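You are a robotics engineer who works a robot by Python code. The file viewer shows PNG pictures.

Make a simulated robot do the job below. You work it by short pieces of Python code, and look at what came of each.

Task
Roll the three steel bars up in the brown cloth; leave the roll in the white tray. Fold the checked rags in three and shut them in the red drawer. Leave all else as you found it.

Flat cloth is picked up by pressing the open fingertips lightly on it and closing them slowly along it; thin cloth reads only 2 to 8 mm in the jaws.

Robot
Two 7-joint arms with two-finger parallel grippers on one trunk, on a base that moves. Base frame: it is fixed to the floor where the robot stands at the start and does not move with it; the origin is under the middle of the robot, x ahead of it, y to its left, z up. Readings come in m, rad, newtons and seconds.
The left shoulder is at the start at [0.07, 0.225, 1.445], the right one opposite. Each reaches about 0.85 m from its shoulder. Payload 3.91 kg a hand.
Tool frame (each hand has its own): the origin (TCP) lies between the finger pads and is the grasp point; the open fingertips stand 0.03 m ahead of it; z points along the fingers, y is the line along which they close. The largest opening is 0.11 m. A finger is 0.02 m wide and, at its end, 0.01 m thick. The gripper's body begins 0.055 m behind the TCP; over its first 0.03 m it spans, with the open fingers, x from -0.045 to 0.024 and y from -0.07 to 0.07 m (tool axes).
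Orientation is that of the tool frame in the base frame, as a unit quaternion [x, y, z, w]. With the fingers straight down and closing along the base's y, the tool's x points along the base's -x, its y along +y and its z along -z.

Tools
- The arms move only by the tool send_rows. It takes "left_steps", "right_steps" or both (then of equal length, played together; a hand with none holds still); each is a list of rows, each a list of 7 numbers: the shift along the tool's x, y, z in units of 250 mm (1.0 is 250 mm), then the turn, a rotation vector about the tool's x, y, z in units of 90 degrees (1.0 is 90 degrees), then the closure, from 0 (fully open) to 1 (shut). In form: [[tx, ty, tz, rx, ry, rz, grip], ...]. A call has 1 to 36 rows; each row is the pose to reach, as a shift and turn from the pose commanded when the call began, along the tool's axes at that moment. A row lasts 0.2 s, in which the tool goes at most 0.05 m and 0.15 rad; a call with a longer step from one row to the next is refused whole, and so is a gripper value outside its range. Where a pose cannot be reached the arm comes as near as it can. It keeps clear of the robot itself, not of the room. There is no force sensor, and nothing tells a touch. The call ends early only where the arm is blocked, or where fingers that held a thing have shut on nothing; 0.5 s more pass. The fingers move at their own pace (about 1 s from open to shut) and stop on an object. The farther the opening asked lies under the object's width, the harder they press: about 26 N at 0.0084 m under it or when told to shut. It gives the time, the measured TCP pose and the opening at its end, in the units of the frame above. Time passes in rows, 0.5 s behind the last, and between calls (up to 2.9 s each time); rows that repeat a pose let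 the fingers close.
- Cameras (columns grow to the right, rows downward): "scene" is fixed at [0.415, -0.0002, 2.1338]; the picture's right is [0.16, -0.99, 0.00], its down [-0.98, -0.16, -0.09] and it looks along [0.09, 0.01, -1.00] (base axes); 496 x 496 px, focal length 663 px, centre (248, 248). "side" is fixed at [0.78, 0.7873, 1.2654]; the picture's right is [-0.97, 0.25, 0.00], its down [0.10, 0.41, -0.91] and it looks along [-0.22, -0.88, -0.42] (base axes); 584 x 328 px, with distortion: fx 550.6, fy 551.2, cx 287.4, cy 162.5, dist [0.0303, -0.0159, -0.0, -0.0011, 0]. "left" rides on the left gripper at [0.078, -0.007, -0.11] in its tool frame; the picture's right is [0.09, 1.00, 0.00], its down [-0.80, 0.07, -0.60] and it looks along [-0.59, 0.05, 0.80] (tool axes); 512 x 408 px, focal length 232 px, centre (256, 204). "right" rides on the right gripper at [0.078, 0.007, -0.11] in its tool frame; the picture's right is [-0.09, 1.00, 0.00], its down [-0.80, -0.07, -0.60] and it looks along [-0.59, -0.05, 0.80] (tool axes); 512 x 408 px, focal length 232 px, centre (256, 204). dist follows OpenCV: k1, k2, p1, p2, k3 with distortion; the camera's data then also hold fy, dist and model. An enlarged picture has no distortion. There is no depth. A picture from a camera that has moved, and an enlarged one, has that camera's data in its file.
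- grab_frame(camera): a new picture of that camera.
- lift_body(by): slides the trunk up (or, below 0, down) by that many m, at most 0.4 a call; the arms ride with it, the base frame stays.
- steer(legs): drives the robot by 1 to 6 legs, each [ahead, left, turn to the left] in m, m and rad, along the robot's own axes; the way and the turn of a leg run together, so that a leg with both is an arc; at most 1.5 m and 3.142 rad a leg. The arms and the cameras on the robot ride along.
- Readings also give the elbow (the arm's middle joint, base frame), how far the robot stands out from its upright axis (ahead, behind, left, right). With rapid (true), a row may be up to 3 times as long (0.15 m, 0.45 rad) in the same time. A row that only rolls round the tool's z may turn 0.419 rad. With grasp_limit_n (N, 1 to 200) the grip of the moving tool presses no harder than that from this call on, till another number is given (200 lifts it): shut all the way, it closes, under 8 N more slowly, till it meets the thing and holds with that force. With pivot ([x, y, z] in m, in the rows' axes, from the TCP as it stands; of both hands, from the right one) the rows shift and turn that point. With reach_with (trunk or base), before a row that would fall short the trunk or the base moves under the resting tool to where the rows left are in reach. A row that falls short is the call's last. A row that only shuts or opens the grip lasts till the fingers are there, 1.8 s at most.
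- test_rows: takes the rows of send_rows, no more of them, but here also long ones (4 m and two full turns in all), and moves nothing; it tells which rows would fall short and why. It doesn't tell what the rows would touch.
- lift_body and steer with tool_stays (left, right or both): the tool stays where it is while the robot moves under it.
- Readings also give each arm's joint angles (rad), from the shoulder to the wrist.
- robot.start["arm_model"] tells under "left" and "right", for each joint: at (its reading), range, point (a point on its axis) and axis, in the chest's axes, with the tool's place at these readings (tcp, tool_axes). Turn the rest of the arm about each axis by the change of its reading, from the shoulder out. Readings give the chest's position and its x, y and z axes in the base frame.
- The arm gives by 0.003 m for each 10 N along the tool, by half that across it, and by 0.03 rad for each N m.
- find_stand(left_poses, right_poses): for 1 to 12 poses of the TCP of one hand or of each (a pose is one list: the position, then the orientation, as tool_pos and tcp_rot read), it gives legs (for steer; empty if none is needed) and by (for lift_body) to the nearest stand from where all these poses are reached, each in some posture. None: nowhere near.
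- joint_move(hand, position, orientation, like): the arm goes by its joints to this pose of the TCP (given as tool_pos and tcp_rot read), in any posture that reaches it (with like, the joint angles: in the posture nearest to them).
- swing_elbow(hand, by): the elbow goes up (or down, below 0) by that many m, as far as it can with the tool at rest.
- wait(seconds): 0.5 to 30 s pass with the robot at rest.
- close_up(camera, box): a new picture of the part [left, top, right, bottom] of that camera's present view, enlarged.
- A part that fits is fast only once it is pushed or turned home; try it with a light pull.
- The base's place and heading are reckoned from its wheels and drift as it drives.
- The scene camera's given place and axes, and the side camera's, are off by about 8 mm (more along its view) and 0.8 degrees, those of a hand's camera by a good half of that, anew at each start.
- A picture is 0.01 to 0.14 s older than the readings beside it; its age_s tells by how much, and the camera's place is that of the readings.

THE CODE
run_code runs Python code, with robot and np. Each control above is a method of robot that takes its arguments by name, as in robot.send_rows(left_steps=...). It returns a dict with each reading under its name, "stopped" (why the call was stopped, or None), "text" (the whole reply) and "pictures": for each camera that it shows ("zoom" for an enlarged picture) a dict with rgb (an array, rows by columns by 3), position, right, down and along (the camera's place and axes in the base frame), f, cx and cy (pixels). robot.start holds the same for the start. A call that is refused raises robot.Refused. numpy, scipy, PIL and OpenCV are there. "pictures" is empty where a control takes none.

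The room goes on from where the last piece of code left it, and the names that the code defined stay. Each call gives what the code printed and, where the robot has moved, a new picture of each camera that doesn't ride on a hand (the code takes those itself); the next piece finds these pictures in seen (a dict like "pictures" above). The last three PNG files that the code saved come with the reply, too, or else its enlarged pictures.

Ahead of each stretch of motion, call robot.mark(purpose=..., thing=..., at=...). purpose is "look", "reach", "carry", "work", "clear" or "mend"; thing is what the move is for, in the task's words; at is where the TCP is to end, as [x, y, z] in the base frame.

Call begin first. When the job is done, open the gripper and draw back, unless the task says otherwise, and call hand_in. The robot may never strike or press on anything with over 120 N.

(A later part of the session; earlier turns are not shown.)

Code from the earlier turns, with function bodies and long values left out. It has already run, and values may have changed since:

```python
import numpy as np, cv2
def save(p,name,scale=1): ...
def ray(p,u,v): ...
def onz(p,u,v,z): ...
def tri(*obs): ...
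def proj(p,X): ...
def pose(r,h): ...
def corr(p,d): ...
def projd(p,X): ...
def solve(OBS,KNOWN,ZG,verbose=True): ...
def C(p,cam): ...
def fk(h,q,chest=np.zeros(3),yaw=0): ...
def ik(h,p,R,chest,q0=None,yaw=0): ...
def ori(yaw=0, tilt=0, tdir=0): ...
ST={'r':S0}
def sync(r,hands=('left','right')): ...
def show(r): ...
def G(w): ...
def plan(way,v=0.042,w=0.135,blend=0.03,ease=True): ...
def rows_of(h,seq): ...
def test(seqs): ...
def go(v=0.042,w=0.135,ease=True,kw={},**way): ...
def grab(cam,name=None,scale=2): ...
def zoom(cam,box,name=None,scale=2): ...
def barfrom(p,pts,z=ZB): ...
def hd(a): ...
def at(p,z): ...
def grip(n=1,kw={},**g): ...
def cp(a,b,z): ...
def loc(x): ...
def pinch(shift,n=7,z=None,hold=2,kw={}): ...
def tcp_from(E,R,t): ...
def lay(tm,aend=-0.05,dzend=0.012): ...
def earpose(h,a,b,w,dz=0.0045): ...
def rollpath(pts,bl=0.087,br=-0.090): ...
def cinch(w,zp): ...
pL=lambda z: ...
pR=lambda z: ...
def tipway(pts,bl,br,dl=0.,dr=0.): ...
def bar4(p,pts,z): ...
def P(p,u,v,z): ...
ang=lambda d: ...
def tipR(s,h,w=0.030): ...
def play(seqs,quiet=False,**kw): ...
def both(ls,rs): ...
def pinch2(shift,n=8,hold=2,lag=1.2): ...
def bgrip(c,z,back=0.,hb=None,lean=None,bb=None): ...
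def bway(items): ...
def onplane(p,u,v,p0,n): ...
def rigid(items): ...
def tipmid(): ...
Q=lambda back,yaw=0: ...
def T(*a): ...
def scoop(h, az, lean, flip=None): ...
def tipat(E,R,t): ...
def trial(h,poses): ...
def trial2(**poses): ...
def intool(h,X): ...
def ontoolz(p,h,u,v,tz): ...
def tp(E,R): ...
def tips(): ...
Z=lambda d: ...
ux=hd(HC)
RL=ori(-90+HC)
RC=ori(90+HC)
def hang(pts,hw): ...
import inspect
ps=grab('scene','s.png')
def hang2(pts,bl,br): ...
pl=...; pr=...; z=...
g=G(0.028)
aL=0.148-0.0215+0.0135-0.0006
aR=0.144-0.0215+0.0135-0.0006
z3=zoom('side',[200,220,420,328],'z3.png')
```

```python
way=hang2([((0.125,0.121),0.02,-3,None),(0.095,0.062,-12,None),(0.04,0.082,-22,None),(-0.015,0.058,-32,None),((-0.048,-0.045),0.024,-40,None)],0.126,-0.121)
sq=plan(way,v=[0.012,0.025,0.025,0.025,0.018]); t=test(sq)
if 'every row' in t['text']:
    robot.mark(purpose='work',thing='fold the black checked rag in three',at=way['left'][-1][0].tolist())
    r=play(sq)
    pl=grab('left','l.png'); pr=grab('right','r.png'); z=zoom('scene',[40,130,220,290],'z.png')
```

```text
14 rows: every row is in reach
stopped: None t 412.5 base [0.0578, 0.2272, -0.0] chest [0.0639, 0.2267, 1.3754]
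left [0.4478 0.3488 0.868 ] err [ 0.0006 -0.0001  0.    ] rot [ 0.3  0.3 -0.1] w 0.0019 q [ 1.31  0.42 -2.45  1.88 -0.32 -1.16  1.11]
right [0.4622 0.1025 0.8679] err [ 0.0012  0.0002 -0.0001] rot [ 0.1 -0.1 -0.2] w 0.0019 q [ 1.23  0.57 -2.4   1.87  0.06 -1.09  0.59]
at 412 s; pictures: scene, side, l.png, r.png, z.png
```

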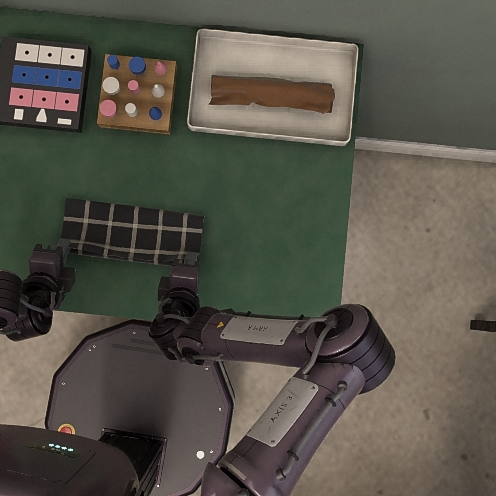

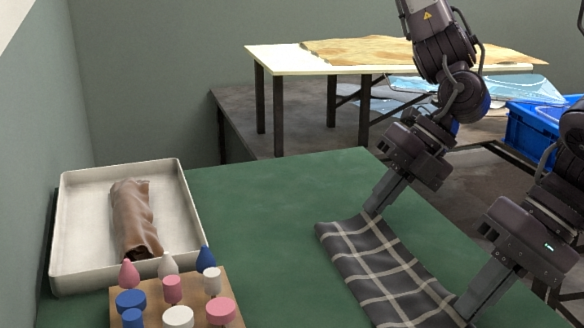

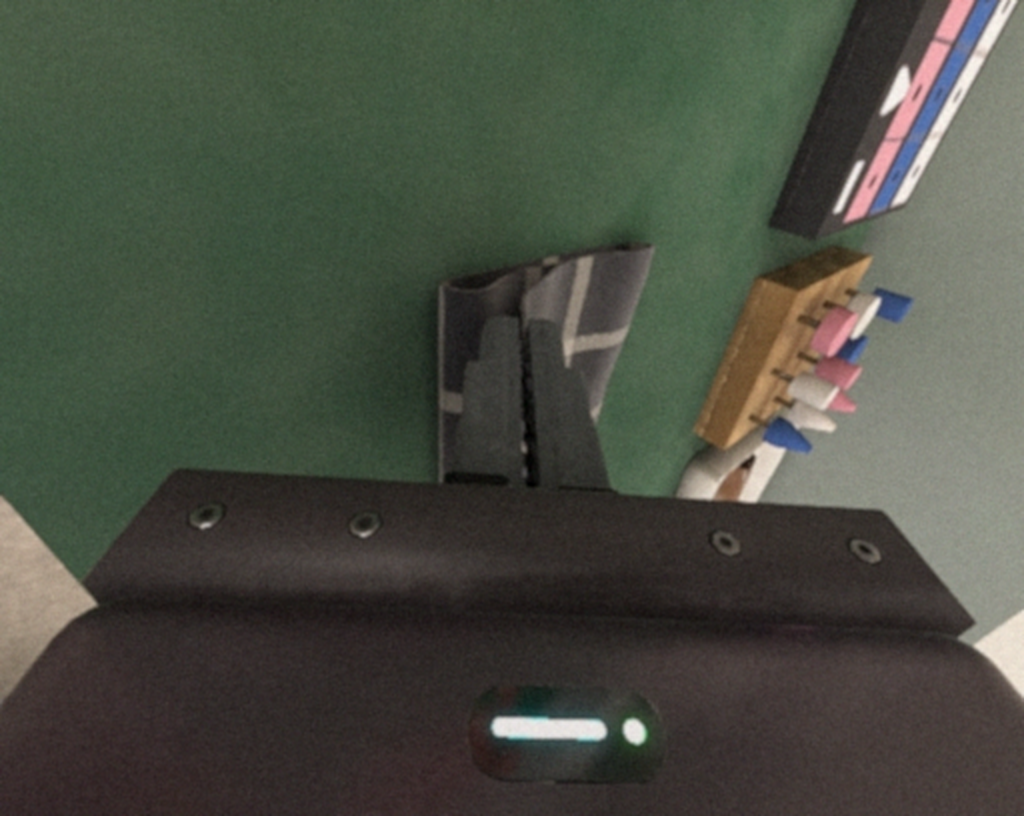

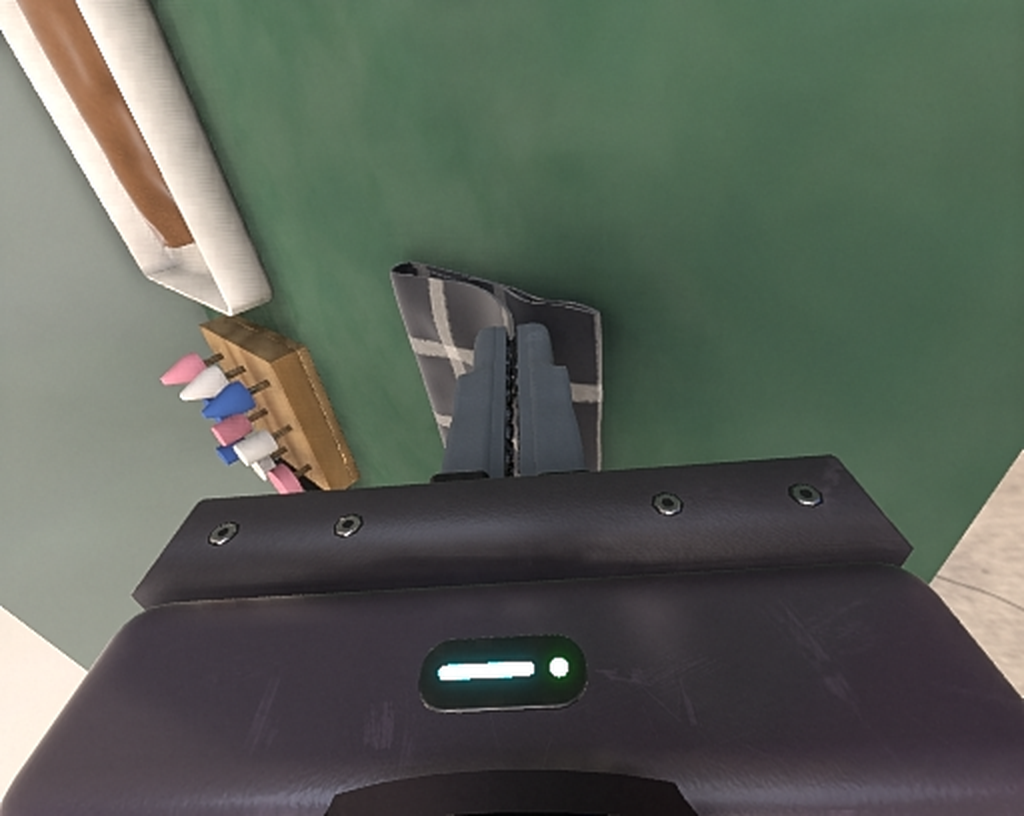

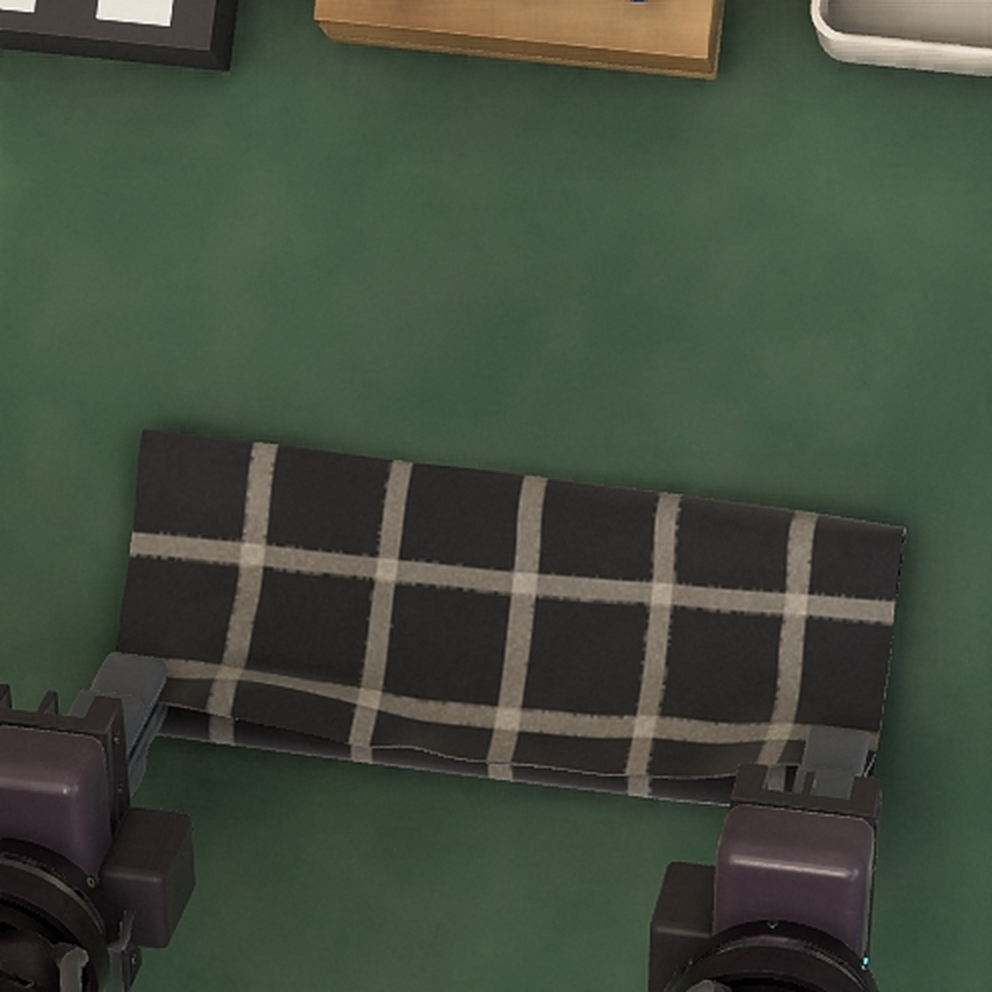

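```python
g=G(0.026)
way=hang2([((-0.051,-0.048),0.029,-40,g),(-0.085,0.034,-40,g),(-0.11,0.07,-42,g)],0.126,-0.121)
Rd=ori(-90+4,-55,4)
way['left']+= [(np.array([0.30,0.50,0.94]),Rd,G(0.045)),(np.array([0.19,0.62,0.88]),Rd,G(0.05))]
way['right']+=[(None,None,None),(None,None,None)]
sq=plan(way,v=[0.002,0.018,0.035,0.045,0.042]); t=test(sq)
if 'every row' in t['text']:
    robot.mark(purpose='reach',thing='handle of the red drawer',at=way['left'][-1][0].tolist())
    r=play(sq)
    pl=grab('left','l.png'); z=zoom('scene',[40,130,220,290],'z.png')
```

```text
17 rows: left hand would fall short: row 12, 13, 14, 15, 16, 17 (row 12: joint 3, 6 at its end (1 is at the shoulder); short by 0.02 m and 0.017 rad; another posture of the arm reaches the last pose; with reach_with the robot looks for a place from which the rows are in reach)
at 412 s; pictures: scene, side
```

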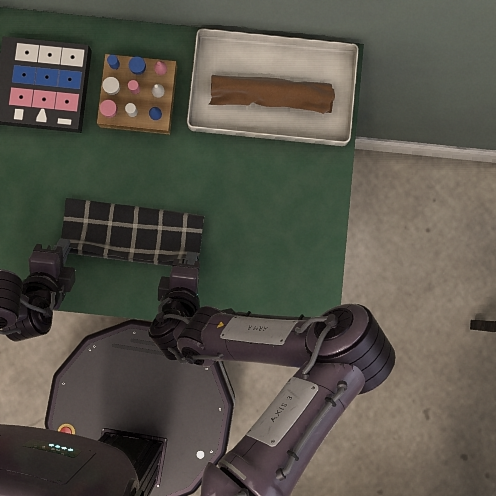

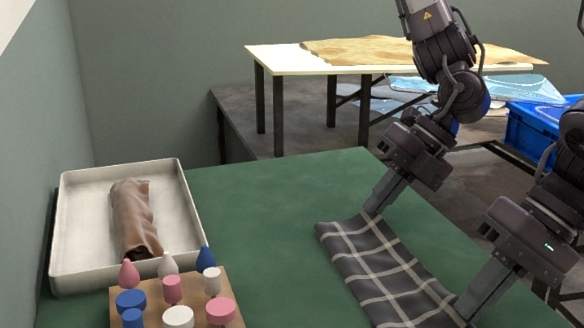

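```python
am=robot.start['arm_model']
for h in ('left','right'):
    print(h,[ (np.round(j['range'],2).tolist()) for j in am[h]['joints']] if 'joints' in am[h] else am[h])
for ti in (-45,-35,-25,-15,0):
    Rd=ori(-86,ti,4)
    print(ti,trial2(left=[(np.array([0.40,0.36,0.92]),ori(-87.5,-40,2.5)),(np.array([0.30,0.50,0.94]),Rd),(np.array([0.2,0.62,0.88]),Rd),(np.array([0.28,0.64,0.78]),Rd),(np.array([0.0,0.62,0.78]),Rd)]))
print({k:v for k,v in ST['r'].items() if k not in('pictures','text')})
```

```text
left {'at': [0.2611, 0.01274, 0.04643, 1.3926, 0.00698, -1.65195, -0.05568], 'range': [[-1.15192, 2.96706], [-0.40143, 2.56563], [-2.56563, 2.56563], [0.03491, 2.51327], [-1.46608, 1.46608], [-2.00713, 2.00713], [-3.00197, 3.00197]], 'point': [[0.0655, 0.1548, 0.0004], [0.0655, 0.2248, 0.0004], [0.089, 0.2259, -0.0864], [0.1631, 0.2296, -0.2839], [0.4485, 0.2433, -0.2792], [0.5231, 0.2474, -0.2727], [0.5234, 0.2474, -0.3277]], 'axis': [[0.0, -1.0, -0.0002], [0.9653, 0.0, 0.2612], [-0.2612, -0.0129, 0.9652], [0.0481, -0.9988, -0.0004], [-0.0862, -0.0045, 0.9963], [0.0551, -0.9985, 0.0002], [-0.0053, -0.0001, 1.0]], 'slides': [False, False, False, False, False, False, False], 'tcp': [0.5241, 0.2474, -0.4627], 'tool_axes': [[-1.0, 0.0006, -0.0053], [0.0006, 1.0, 0.0001], [0.0053, 0.0001, -1.0]]}
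right {'at': [-0.16371, 0.02094, -0.12008, 1.73713, 0.03491, -1.57167, 0.08587], 'range': [[-1.15192, 2.96706], [-0.40143, 2.56563], [-2.56563, 2.56563], [0.03491, 2.51327], [-1.46608, 1.46608], [-2.00713, 2.00713], [-3.00197, 3.00197]], 'point': [[0.0655, -0.1552, 0.0004], [0.0655, -0.2252, 0.0004], [0.0511, -0.2271, -0.0885], [0.0371, -0.2291, -0.2989], [0.3201, -0.1944, -0.3177], [0.3948, -0.1879, -0.3174], [0.395, -0.1879, -0.3724]], 'axis': [[0.0, -1.0, -0.0002], [-0.9871, 0.0, 0.16], [-0.1599, -0.0207, -0.9869], [0.1216, -0.9926, 0.0011], [0.0044, -0.0006, -1.0], [0.0869, -0.9962, 0.001], [0.0036, -0.0007, -1.0]], 'slides': [False, False, False, False, False, False, False], 'tcp': [0.3955, -0.188, -0.5074], 'tool_axes': [[-1.0, -0.0011, -0.0036], [-0.0011, 1.0, -0.0007], [0.0036, -0.0007, -1.0]]}
-45 ok
-35 ok
-25 ok
-15 ok
0 ok
{'stopped': None, 'clock': 412.5, 'left_tool_pos': [0.4478, 0.3488, 0.868], 'left_tcp_rot': [0.652, 0.678, 0.247, 0.233], 'left_gripper_width': 0.0019, 'left_joint angles': [1.307, 0.422, -2.452, 1.876, -0.325, -1.159, 1.112], 'left_elbow': [0.394, 0.563, 1.288], 'right_tool_pos': [0.4622, 0.1025, 0.8679], 'right_tcp_rot': [0.677, -0.651, 0.237, -0.248], 'right_gripper_width': 0.0019, 'right_joint angles': [1.23, 0.572, -2.405, 1.868, 0.056, -1.087, 0.593], 'right_elbow': [0.368, -0.149, 1.275], "left joints allow a turn about the tool's z of": [4.538, -4.712], "right joints allow a turn about the tool's z of": [4.712, -4.014], 'trunk travel left (down, up)': [-0.871, 0.069], 'robot x, y, heading': [0.0578, 0.2272, -0.0], 'stands out': [0.43, 0.26, 0.41, 0.45], 'chest position': [0.0639, 0.2267, 1.3754], 'chest axes': [[1.0, -0.001, -0.0037], [0.001, 1.0, 0.0001], [0.0037, -0.0001, 1.0]]}
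at 412 s; pictures: scene, side
```

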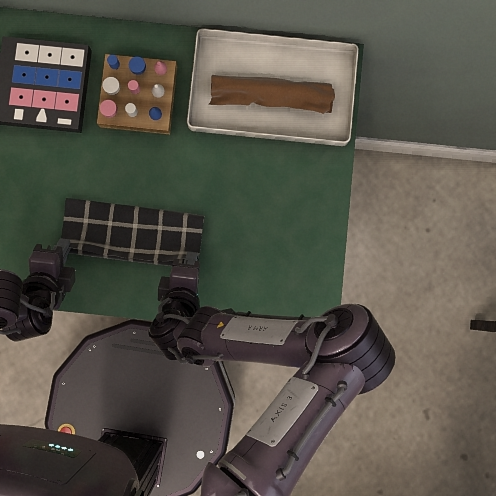

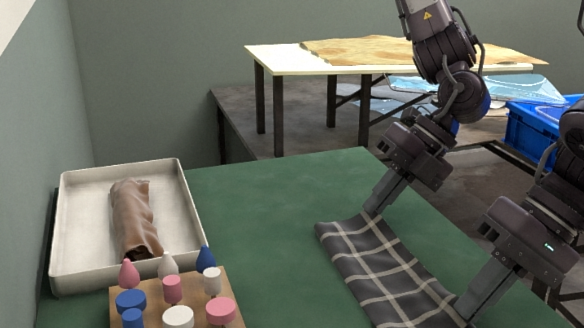

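```python
g=G(0.026)
way=hang2([((-0.051,-0.048),0.029,-40,g),(-0.085,0.034,-40,g),(-0.11,0.07,-40,g)],0.126,-0.121)
Rd=ori(-86,-40,4)
way['left']+= [(np.array([0.29,0.50,0.93]),Rd,G(0.045)),(np.array([0.20,0.63,0.87]),Rd,G(0.05))]
way['right']+=[(None,None,None),(None,None,None)]
sq=plan(way,v=[0.002,0.018,0.035,0.045,0.042]); t=test(sq)
if 'every row' in t['text']:
    robot.mark(purpose='reach',thing='handle of the red drawer',at=way['left'][-1][0].tolist())
    r=play(sq)
    pl=grab('left','l.png'); z=zoom('scene',[40,130,220,290],'z.png')
```

```text
17 rows: left hand would fall short: row 10, 11, 12, 13, 14, 15, 16, 17 (row 10: joint 3 at its end (1 is at the shoulder); short by 0.039 m and 0.0 rad; another posture of the arm reaches the last pose; with reach_with the robot looks for a place from which the rows are in reach)
at 412 s; pictures: scene, side
```

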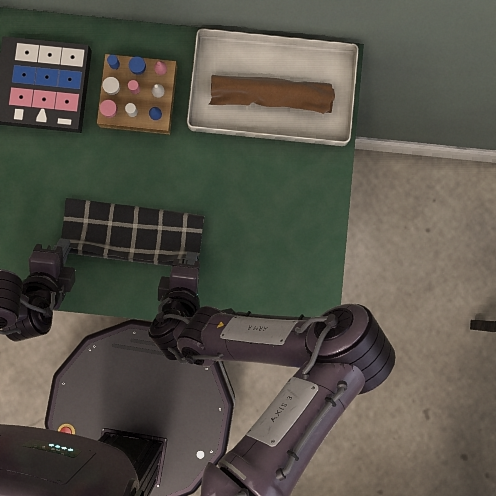

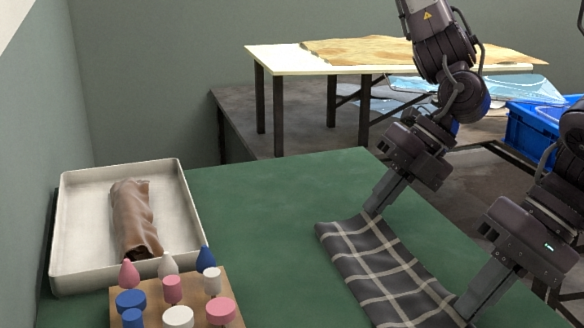

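```python
def ok(sq):
    t=robot.test_rows(**{h+'_steps':rows_of(h,s[:36]) for h,s in sq.items()}); return 'ok %d'%len(next(iter(sq.values()))) if 'every row' in t['text'] else t['text'][:170]
def mk(mid,tm,end,te):
    way=hang2([((-0.051,-0.048),0.029,-40,g),(-0.085,0.034,-40,g),(-0.105,0.06,-36,g)],0.126,-0.121)
    way['left']+= [(np.array(mid),ori(-86,tm,4),G(0.045)),(np.array(end),ori(-86,te,4),G(0.05))]
    way['right']+=[(None,None,None),(None,None,None)]
    return way,plan(way,v=[0.002,0.018,0.03,0.04,0.04])
for mid,tm,end,te in [((0.33,0.56,0.92),-25,(0.2,0.64,0.87),-35),((0.33,0.58,0.92),-15,(0.2,0.66,0.87),-25),((0.36,0.60,0.92),-30,(0.21,0.66,0.87),-40),((0.30,0.52,0.92),-10,(0.2,0.64,0.87),-20)]:
    print(mid,tm,end,te,ok(mk(mid,tm,end,te)[1]))
```

```text
(0.33, 0.56, 0.92) -25 (0.2, 0.64, 0.87) -35 ok 18
(0.33, 0.58, 0.92) -15 (0.2, 0.66, 0.87) -25 ok 18
(0.36, 0.6, 0.92) -30 (0.21, 0.66, 0.87) -40 ok 19
(0.3, 0.52, 0.92) -10 (0.2, 0.64, 0.87) -20 ok 17
at 412 s; pictures: scene, side
```

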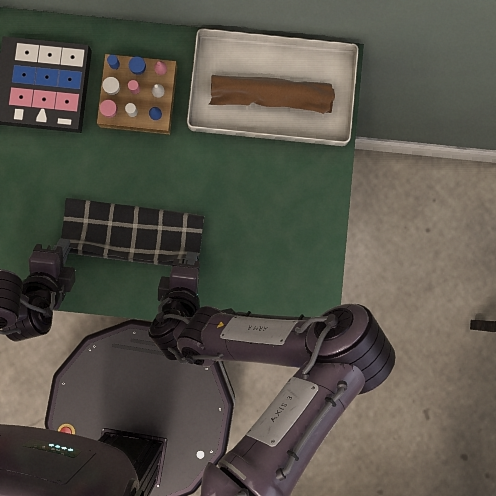

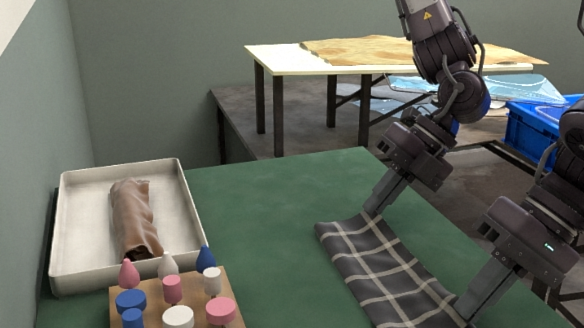

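```python
way,sq=mk((0.33,0.56,0.92),-25,(0.21,0.64,0.87),-35)
if ok(sq).startswith('ok'):
    robot.mark(purpose='reach',thing='handle of the red drawer',at=way['left'][-1][0].tolist())
    r=play(sq)
    pl=grab('left','l.png'); z=zoom('scene',[40,130,220,290],'z.png')
```

```text
stopped: None t 417.6 base [0.0578, 0.2272, -0.0] chest [0.0614, 0.2283, 1.375]
left [0.2105 0.6399 0.8701] err [ 0.0005 -0.0001  0.0001] rot [ 0.2  0.3 -0.3] w 0.0503 q [ 0.33  1.51 -2.18  1.94  0.95 -0.33 -0.27]
right [0.4034 0.0999 0.9046] err [ 0.0007  0.0001 -0.0007] rot [-0.1 -0.   0. ] w 0.027 q [ 1.14  0.77 -2.31  2.1   0.15 -1.18  0.32]
at 418 s; pictures: scene, side, l.png, z.png
```

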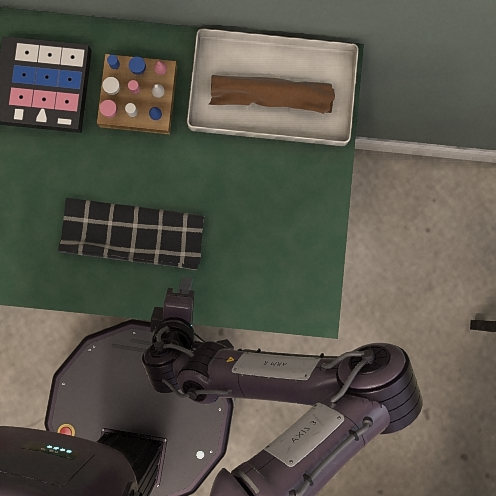

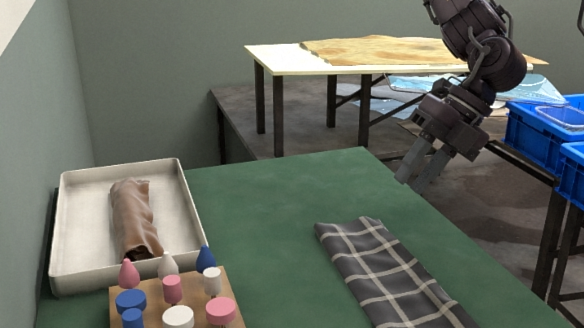

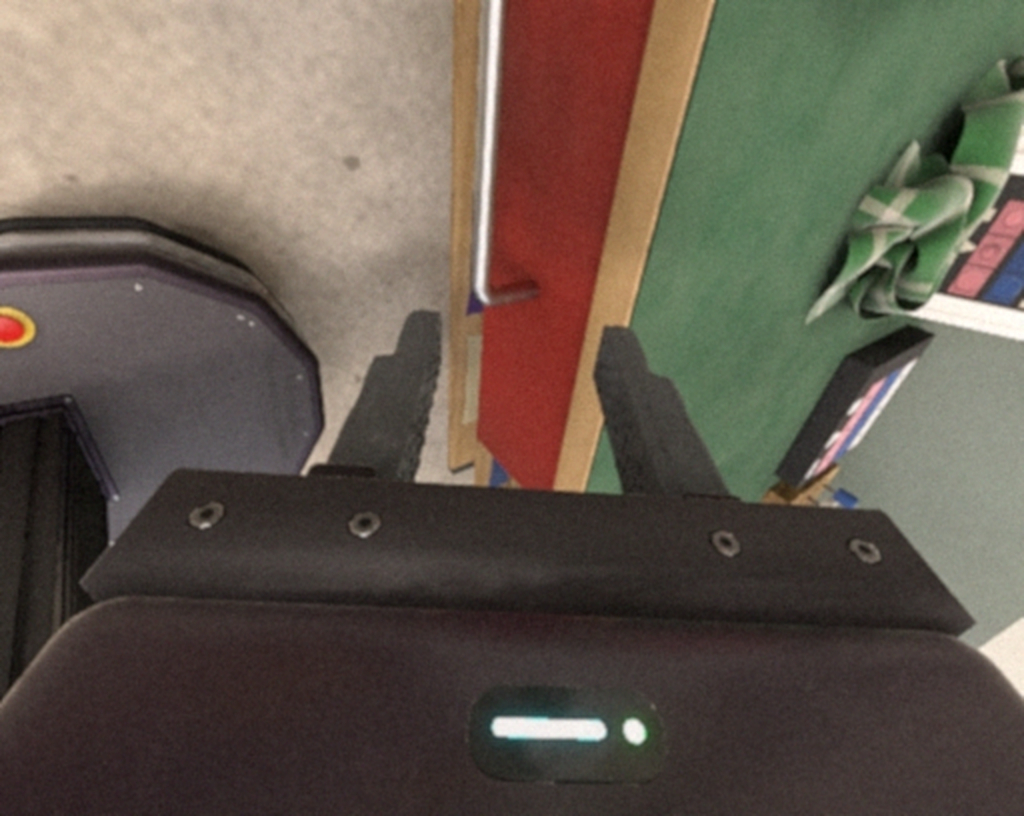

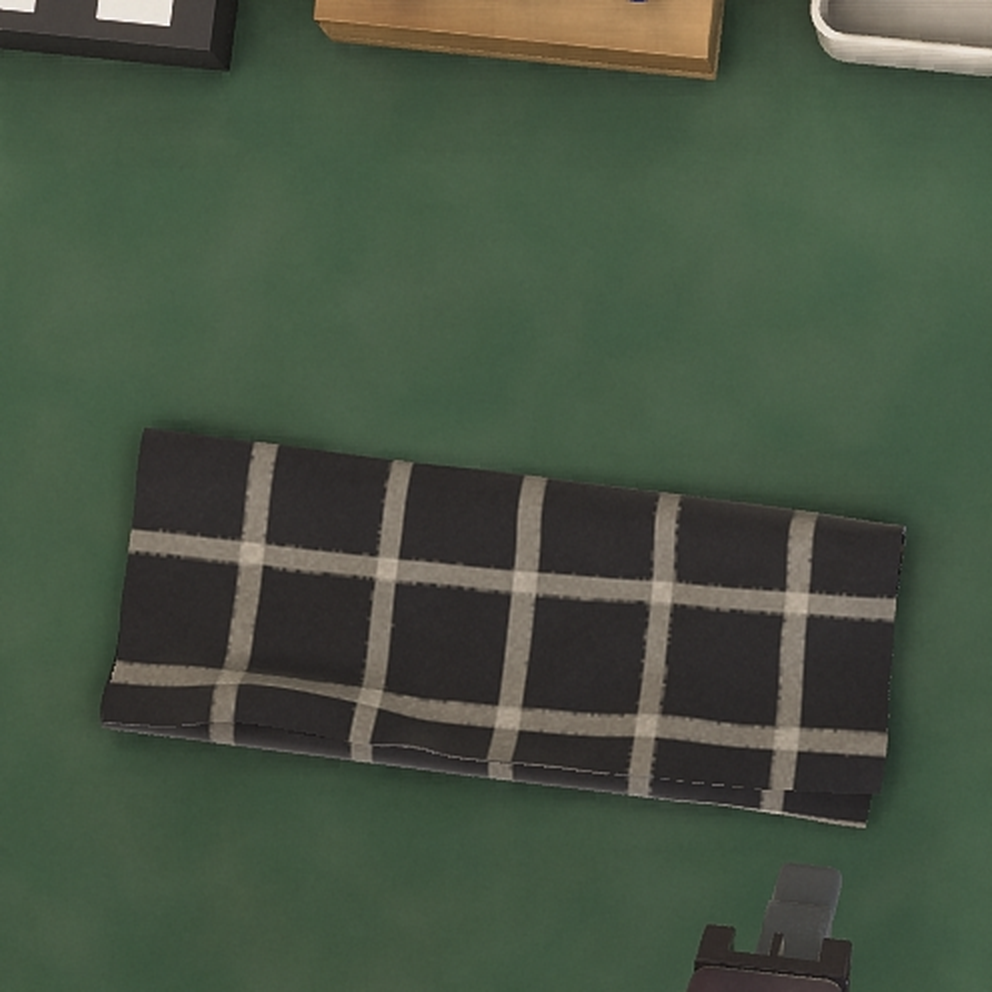

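```python
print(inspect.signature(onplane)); 
e1=P(pl,716,0,0.82); e2=P(pl,592,485,0.82); print(e1,e2,np.degrees(np.arctan2(-(e1-e2)[0],(e1-e2)[1])))
HD=4.0; dn=np.array([np.cos(np.radians(HD)),np.sin(np.radians(HD)),0])
def ray(p,u,v):
    a=P(p,u,v,0.0); c=np.array(p['position']); d=a-c; d/=np.linalg.norm(d)
    if d@np.array(p['along'])<0: d=-d
    return c,d
def onpl(p,u,v,X,n):
    c,d=ray(p,u,v); return c+d*((X-c)@n)/(d@n)
for ins in (0,0.01,0.02):
    print(ins)
    for n,(u,v) in dict(wood=(652,0),wood2=(555,485),post=(535,291),bl=(478,438),bot=(483,320)).items(): print('  ',n,onpl(pl,u,v,e1+dn*ins,dn).round(4))
z1=zoom('left',[200,0,380,260],'z1.png'); z2=zoom('left',[210,120,310,200],'z2.png')
```

```text
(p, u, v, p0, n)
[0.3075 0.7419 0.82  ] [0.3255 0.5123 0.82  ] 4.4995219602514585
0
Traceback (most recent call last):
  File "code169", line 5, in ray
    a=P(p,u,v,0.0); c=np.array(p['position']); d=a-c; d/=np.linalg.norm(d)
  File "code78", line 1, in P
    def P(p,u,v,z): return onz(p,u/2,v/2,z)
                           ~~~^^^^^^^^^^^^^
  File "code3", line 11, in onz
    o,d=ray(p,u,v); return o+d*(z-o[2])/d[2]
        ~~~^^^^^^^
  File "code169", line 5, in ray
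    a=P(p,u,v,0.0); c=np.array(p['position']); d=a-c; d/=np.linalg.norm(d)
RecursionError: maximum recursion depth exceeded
at 418 s; pictures: none, as the robot has not moved
```

```python
def ray(p,u,v):
    f=p['f']; fy=p.get('fy',f)
    x=(u-p['cx'])/f; y=(v-p['cy'])/fy
    if 'dist' in p and p['dist'] is not None:
        q=cv2.undistortPoints(np.array([[[x,y]]],float),np.eye(3),np.array(p['dist'],float))[0,0]; x,y=q
    d=np.array(p['right'])*x+np.array(p['down'])*y+np.array(p['along'])
    return np.array(p['position'],float),d/np.linalg.norm(d)
def onpl(p,u,v,X,n):
    c,d=ray(p,u/2,v/2); return c+d*((X-c)@n)/(d@n)
print(P(pl,716,0,0.82),pl['position'])
for ins in (0,0.01,0.02):
    print(ins)
    for n,(u,v) in dict(wood=(652,0),wood2=(555,485),post=(535,291),bl=(478,438),bot=(483,320)).items(): print('  ',n,onpl(pl,u,v,e1+dn*ins,dn).round(4))
z1=zoom('left',[200,0,380,260],'z1.png'); z2=zoom('left',[210,120,310,200],'z2.png')
```

```text
[0.3075 0.7419 0.82  ] [0.1393 0.7085 0.9504]
0
   wood [0.3074 0.7424 0.7918]
   wood2 [0.3253 0.4869 0.7908]
   post [0.3166 0.6111 0.7442]
   bl [0.3276 0.4543 0.6899]
   bot [0.3197 0.567  0.6886]
0.01
   wood [0.3173 0.7444 0.7825]
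   wood2 [0.3362 0.4738 0.7815]
   post [0.327  0.6054 0.7321]
   bl [0.3386 0.4393 0.6745]
   bot [0.3303 0.5587 0.6732]
0.02
   wood [0.3272 0.7464 0.7732]
   wood2 [0.3472 0.4608 0.7721]
   post [0.3374 0.5997 0.72  ]
   bl [0.3497 0.4244 0.6592]
   bot [0.3409 0.5504 0.6578]
at 418 s; pictures: z1.png, z2.png
```

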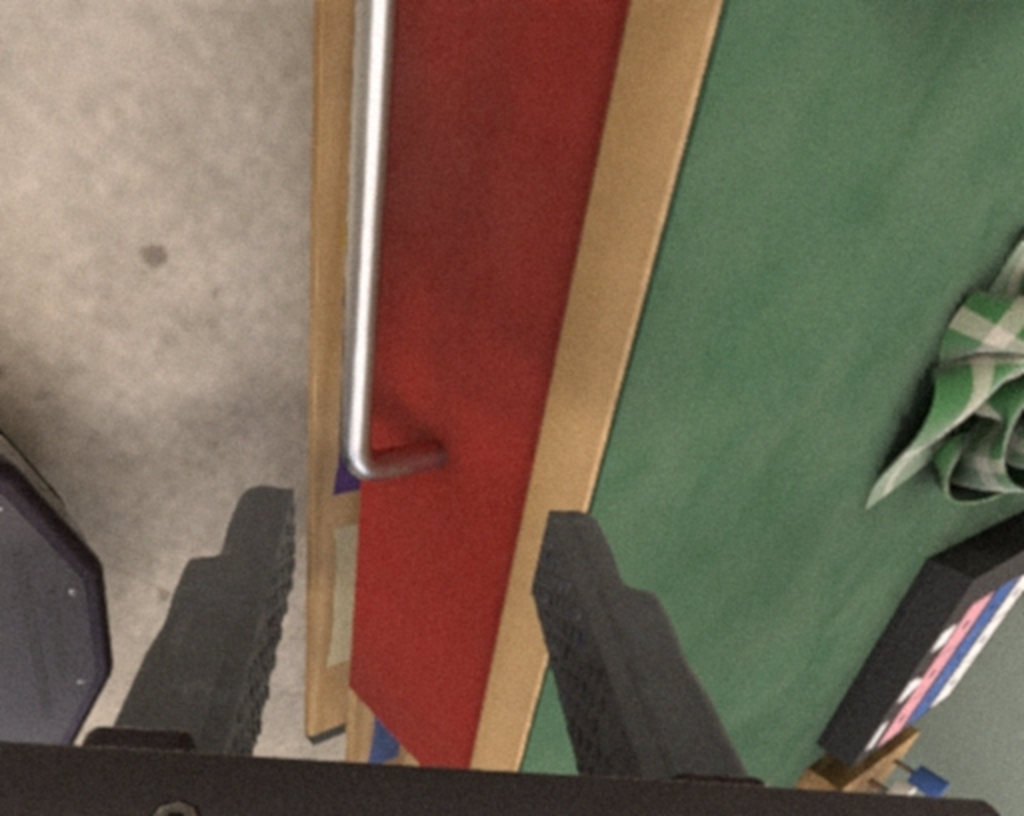

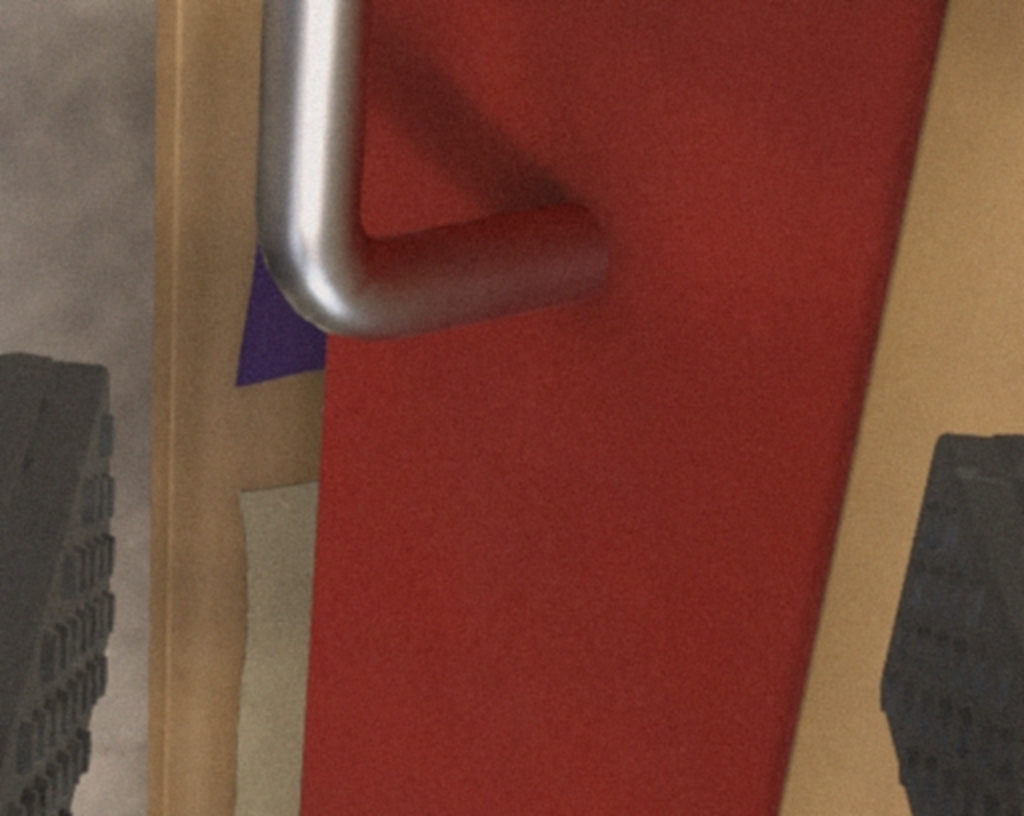

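```python
for ins in (0,0.005,0.01,0.02):
    q=onpl(z2,590,250,e1+dn*ins,dn); b=P(z2,312,285,q[2]); b2=P(pl,493,0,q[2])
    print(ins,q,b,b2,'standoff',(q-b)@dn,'dia',np.linalg.norm(P(z2,260,100,q[2])-P(z2,363,100,q[2])))
pl0=pl; zh0=z2
for ti in (-45,-35,-25):
    Rd=ori(-86,ti,4); Hb=np.array([0.275,0.70,0.742])
    sq=plan({'left':[(Hb+Rd.apply([0,0,-0.06]),Rd,None),(Hb,Rd,None),(Hb-dn*0.30,Rd,None)]})
    print(ti,ok(sq))
```

```text
0 [0.3165 0.6124 0.7443] [0.278  0.6121 0.7443] [0.2689 0.7362 0.7443] standoff 0.0384309047609044 dia 0.01268794680161588
0.005 [0.3217 0.6096 0.7382] [0.2821 0.6093 0.7382] [0.2727 0.737  0.7382] standoff 0.03956088343088865 dia 0.013061008777151484
0.01 [0.3269 0.6067 0.7322] [0.2862 0.6065 0.7322] [0.2765 0.7378 0.7322] standoff 0.040690862100873075 dia 0.013434070752687087
0.02 [0.3373 0.6011 0.7201] [0.2943 0.6008 0.7201] [0.2841 0.7394 0.7201] standoff 0.04295081944084181 dia 0.014180194703758184
-45 ok 13
-35 ok 13
-25 ok 13
at 418 s; pictures: scene, side
```

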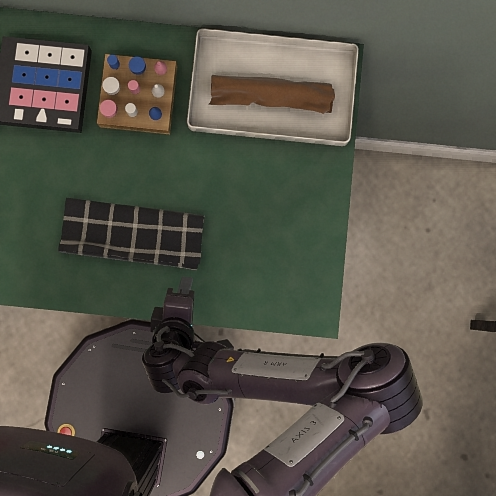

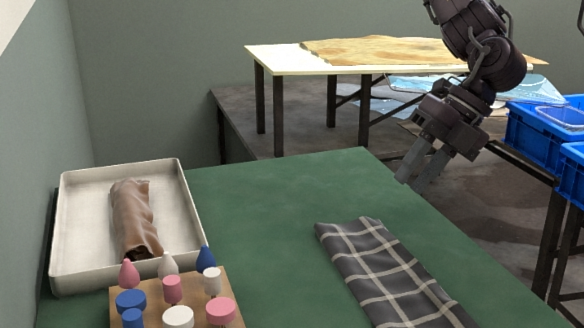

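```python
Rd=ori(-86,-38,4); Hb=np.array([0.274,0.70,0.741])
pre=tipat(Hb,Rd,[0,0,0.06])
robot.mark(purpose='reach',thing='handle of the red drawer',at=pre.tolist())
r=go(left=[(pre,Rd,G(0.034))],v=0.03)
pl=grab('left','l.png'); z1=zoom('left',[200,0,380,260],'z1.png')
```

```text
stopped: None t 419.2 base [0.0578, 0.2272, -0.0] chest [0.0616, 0.2285, 1.375]
left [0.2378 0.6974 0.7881] err [ 0.0006 -0.     -0.0002] rot [-0.1  0.3 -0.1] w 0.0354 q [ 0.28  1.27 -2.12  1.48  0.93 -0.27  0.01]
right [0.4035 0.0997 0.9047] err [ 0.0008 -0.0001 -0.0006] rot [-0.1 -0.   0. ] w 0.027 q [ 1.14  0.77 -2.31  2.1   0.16 -1.18  0.32]
at 419 s; pictures: scene, side, l.png, z1.png
```

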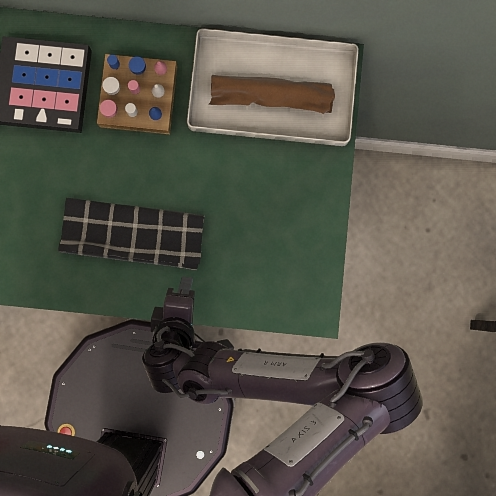

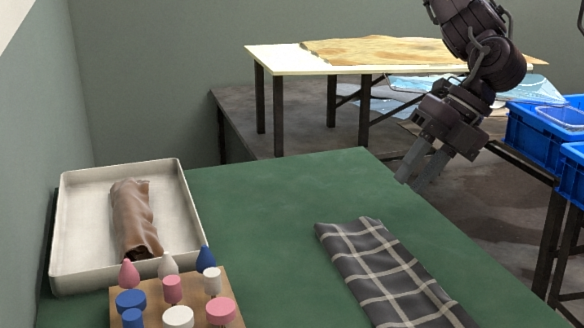

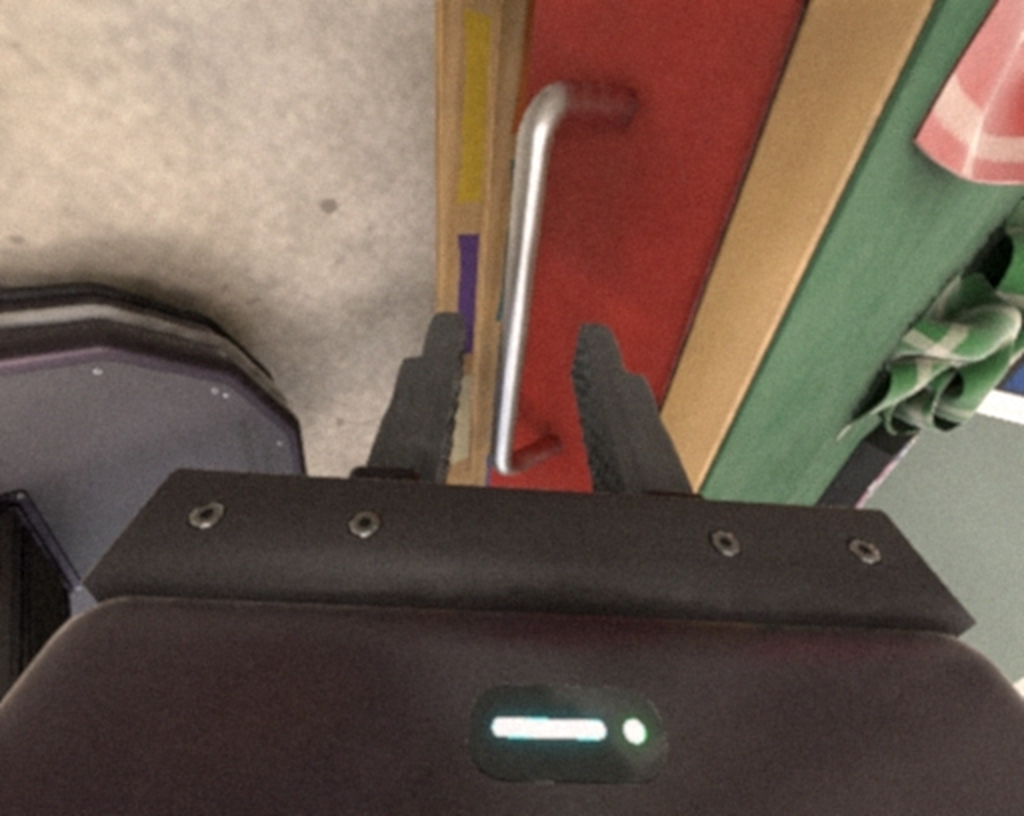

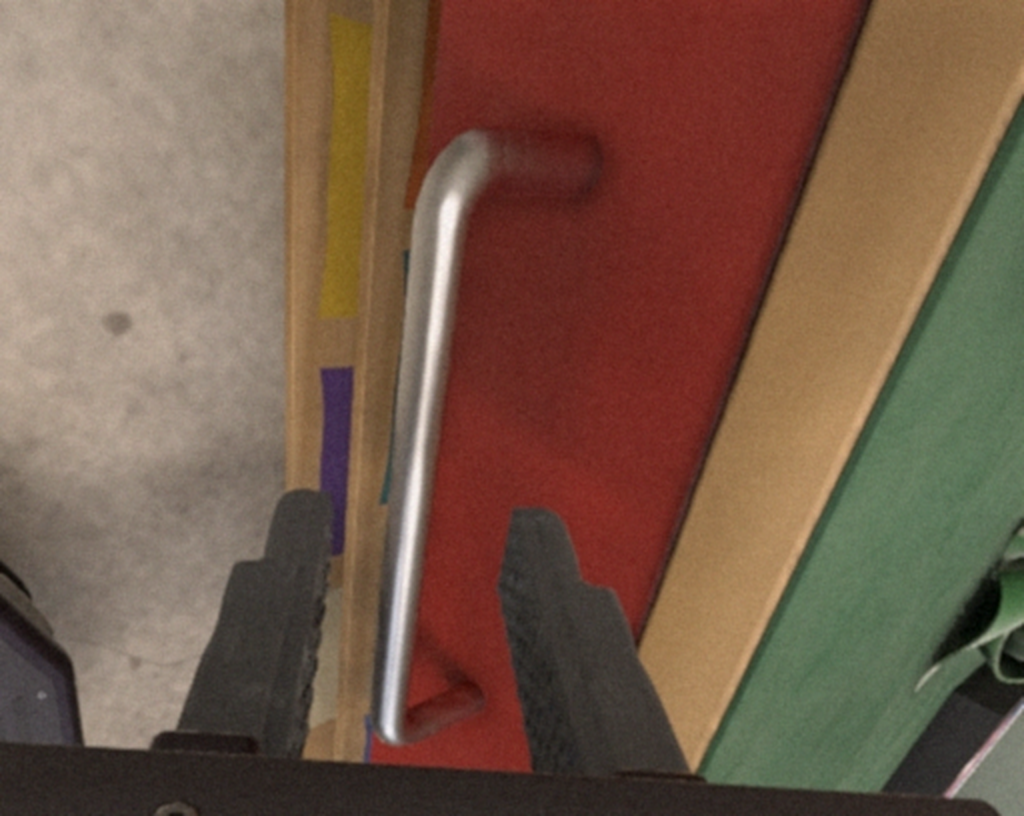

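```python
A,res=T((zh0,312,285),(z1,392,728)); Bp,res2=T((zh0,590,250),(z1,472,697)); print(A,res,Bp,res2)
A2=P(z1,455,165,A[2]); B2=P(z1,585,165,A[2]); print(A2,B2,(A+A2)/2,np.linalg.norm(A-A2),np.degrees(np.arctan2(-(A2-A)[0],(A2-A)[1])))
print(P(z1,432,300,A[2]),P(z1,410,520,A[2]))
print('edge',P(pl,935,0,0.82),P(pl,705,495,0.82))
print('green tip',T((pl0,808,322),(pl,838,440)))
pl1=pl
```

```text
[0.2883 0.6059 0.7308] [0.0011, 0.0011] [0.3257 0.6066 0.7323] [0.0009, 0.0009]
[0.2797 0.7631 0.7308] [0.3194 0.7671 0.7308] [0.284  0.6845 0.7308] 0.15747628149484905 3.135531361816671
[0.279  0.7376 0.7308] [0.2829 0.6829 0.7308]
edge [0.2953 0.791  0.82  ] [0.3108 0.6512 0.82  ]
green tip (array([0.5333, 0.5926, 0.8172]), [0.0006, 0.0006])
at 419 s; pictures: none, as the robot has not moved
```

```python
Hb=np.array([0.2832,0.685,0.731])
gp=tipat(Hb,Rd,[0,0,0.012])
robot.mark(purpose='reach',thing='handle of the red drawer',at=gp.tolist())
r=go(left=[(tipat(Hb,Rd,[0,0,0.04]),Rd,G(0.032)),(gp,Rd,G(0.030))],v=[0.022,0.015])
r=play({'left':[(gp,Rd,1.0)]})
z1=zoom('left',[190,80,340,240],'z1.png')
print(r['left_gripper_width'])
if 0.008<r['left_gripper_width']<0.016:
    robot.mark(purpose='work',thing='open the red drawer',at=(gp-dn*0.22).tolist())
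    r=go(left=[(gp-dn*0.02,Rd,None),(gp-dn*0.22,Rd,None)],v=[0.01,0.03])
    pl=grab('left','l.png')
```

```text
stopped: None t 420.8 base [0.0578, 0.2272, -0.0] chest [0.0617, 0.2283, 1.375]
left [0.2766 0.6842 0.7409] err [ 0.0008 -0.0003  0.0004] rot [-0.1 -0.1 -0.1] w 0.0294 q [ 0.28  1.11 -2.05  1.3   0.83 -0.29  0.09]
right [0.4035 0.0998 0.9047] err [ 0.0008  0.     -0.0006] rot [-0.1 -0.   0. ] w 0.027 q [ 1.14  0.77 -2.31  2.1   0.16 -1.18  0.32]
stopped: None t 422.2 base [0.0578, 0.2272, -0.0] chest [0.0617, 0.2283, 1.375]
left [0.2764 0.6843 0.7405] err [ 0.0006 -0.0002  0.    ] rot [-0.1 -0.1 -0.1] w 0.0117 q [ 0.28  1.11 -2.05  1.3   0.83 -0.29  0.09]
right [0.4036 0.0998 0.9047] err [ 0.0009  0.     -0.0006] rot [-0.1 -0.   0. ] w 0.027 q [ 1.14  0.77 -2.31  2.1   0.16 -1.18  0.32]
0.0117
stopped: None t 424.8 base [0.0578, 0.2272, -0.0] chest [0.0637, 0.229, 1.3755]
left [0.0689 0.6715 0.7408] err [0.0125 0.0024 0.0003] rot [-0.  -1.1 -0.1] w 0.0117 q [-0.26  0.87 -2.04  0.94  1.31 -0.33  0.11]
right [0.404  0.1002 0.9048] err [ 0.0013  0.0004 -0.0005] rot [-0.1 -0.   0. ] w 0.027 q [ 1.14  0.77 -2.31  2.1   0.16 -1.18  0.32]
at 425 s; pictures: scene, side, z1.png, l.png
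```

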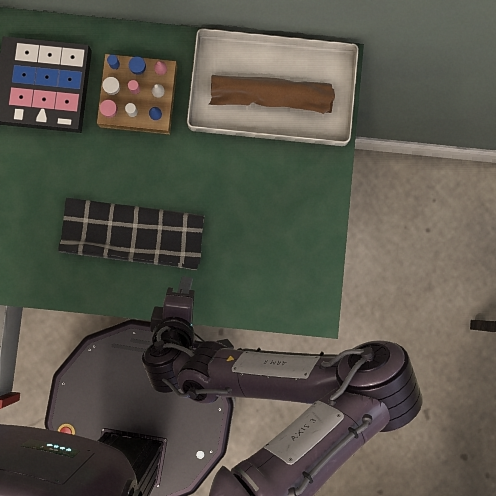

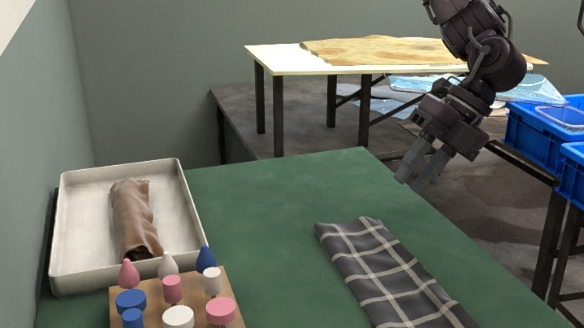

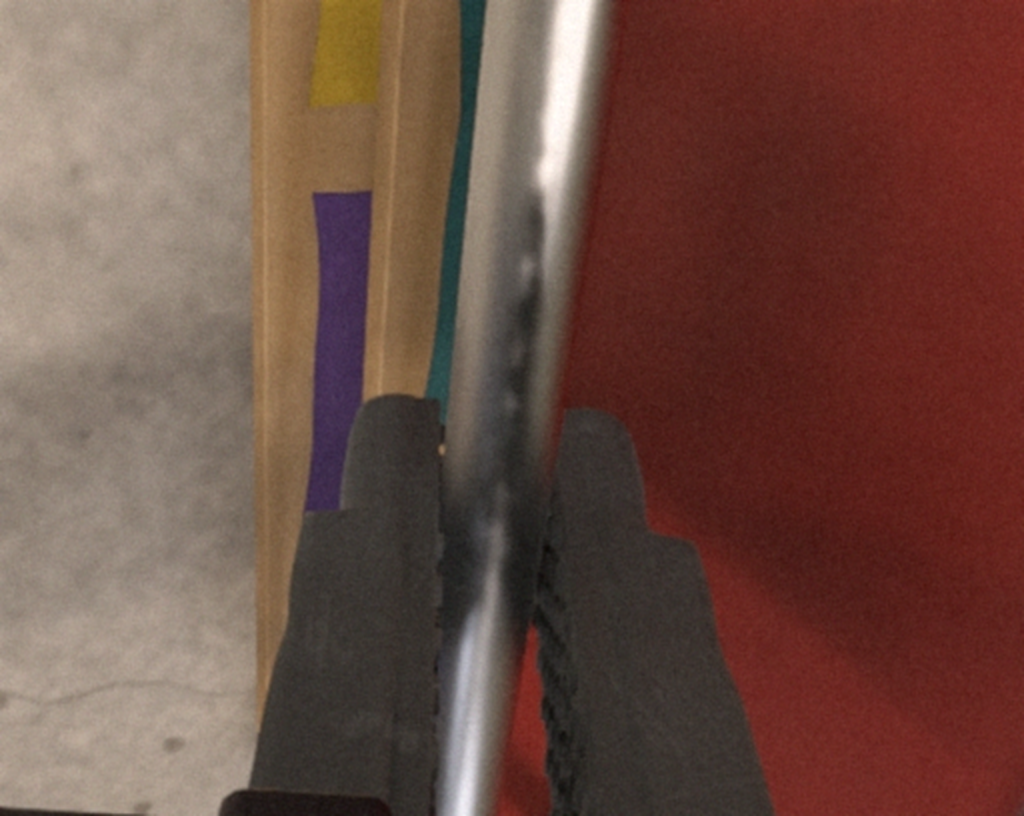

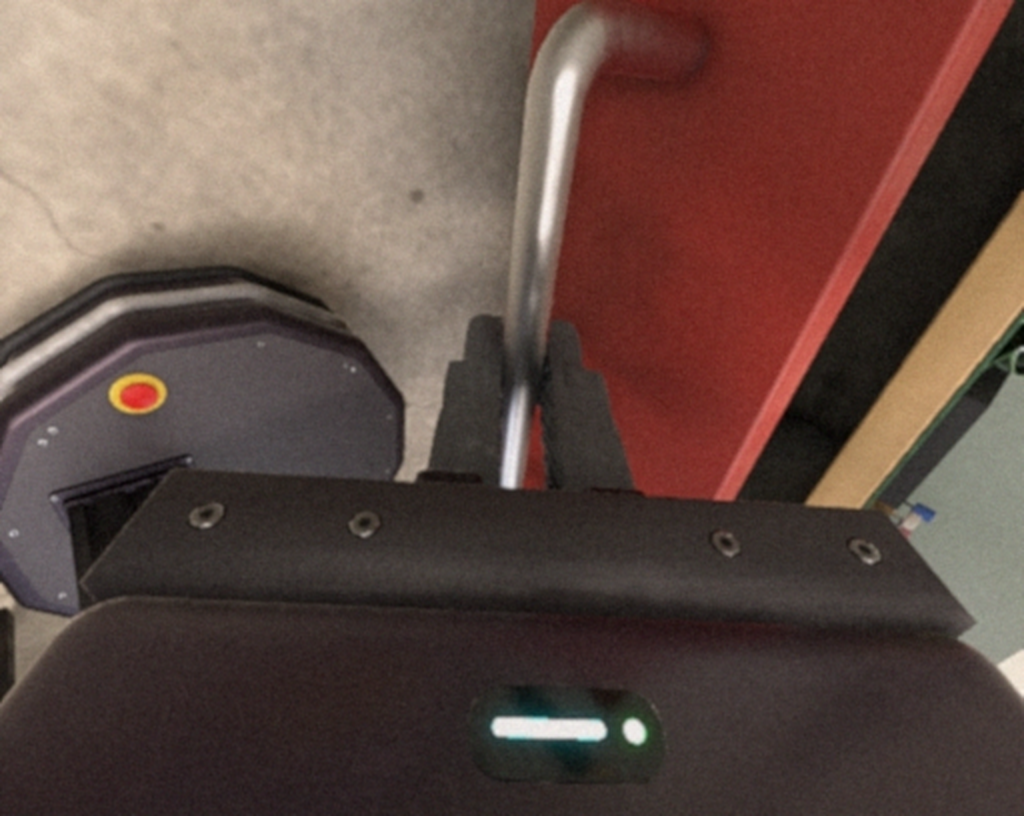

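```python
z1=zoom('left',[340,100,512,270],'z1.png'); z2=zoom('scene',[0,290,130,420],'z2.png')
robot.mark(purpose='work',thing='ease the pull on the red drawer',at=(gp-dn*0.207).tolist())
r=play({'left':[(gp-dn*0.212,Rd,1.0),(gp-dn*0.207,Rd,1.0)]})
pl=grab('left','l.png')
```

```text
stopped: None t 425.7 base [0.0575, 0.2272, 0.002] chest [0.06, 0.229, 1.3754]
left [0.0689 0.6715 0.7409] err [-0.0004  0.0015  0.0004] rot [-0.  -0.3  0. ] w 0.0117 q [-0.25  0.89 -2.04  0.99  1.28 -0.33  0.1 ]
right [0.4028 0.1005 0.9053] err [0.0001 0.0007 0.    ] rot [-0.1 -0.   0. ] w 0.027 q [ 1.14  0.77 -2.31  2.1   0.15 -1.18  0.32]
at 426 s; pictures: scene, side, z1.png, z2.png, l.png
```

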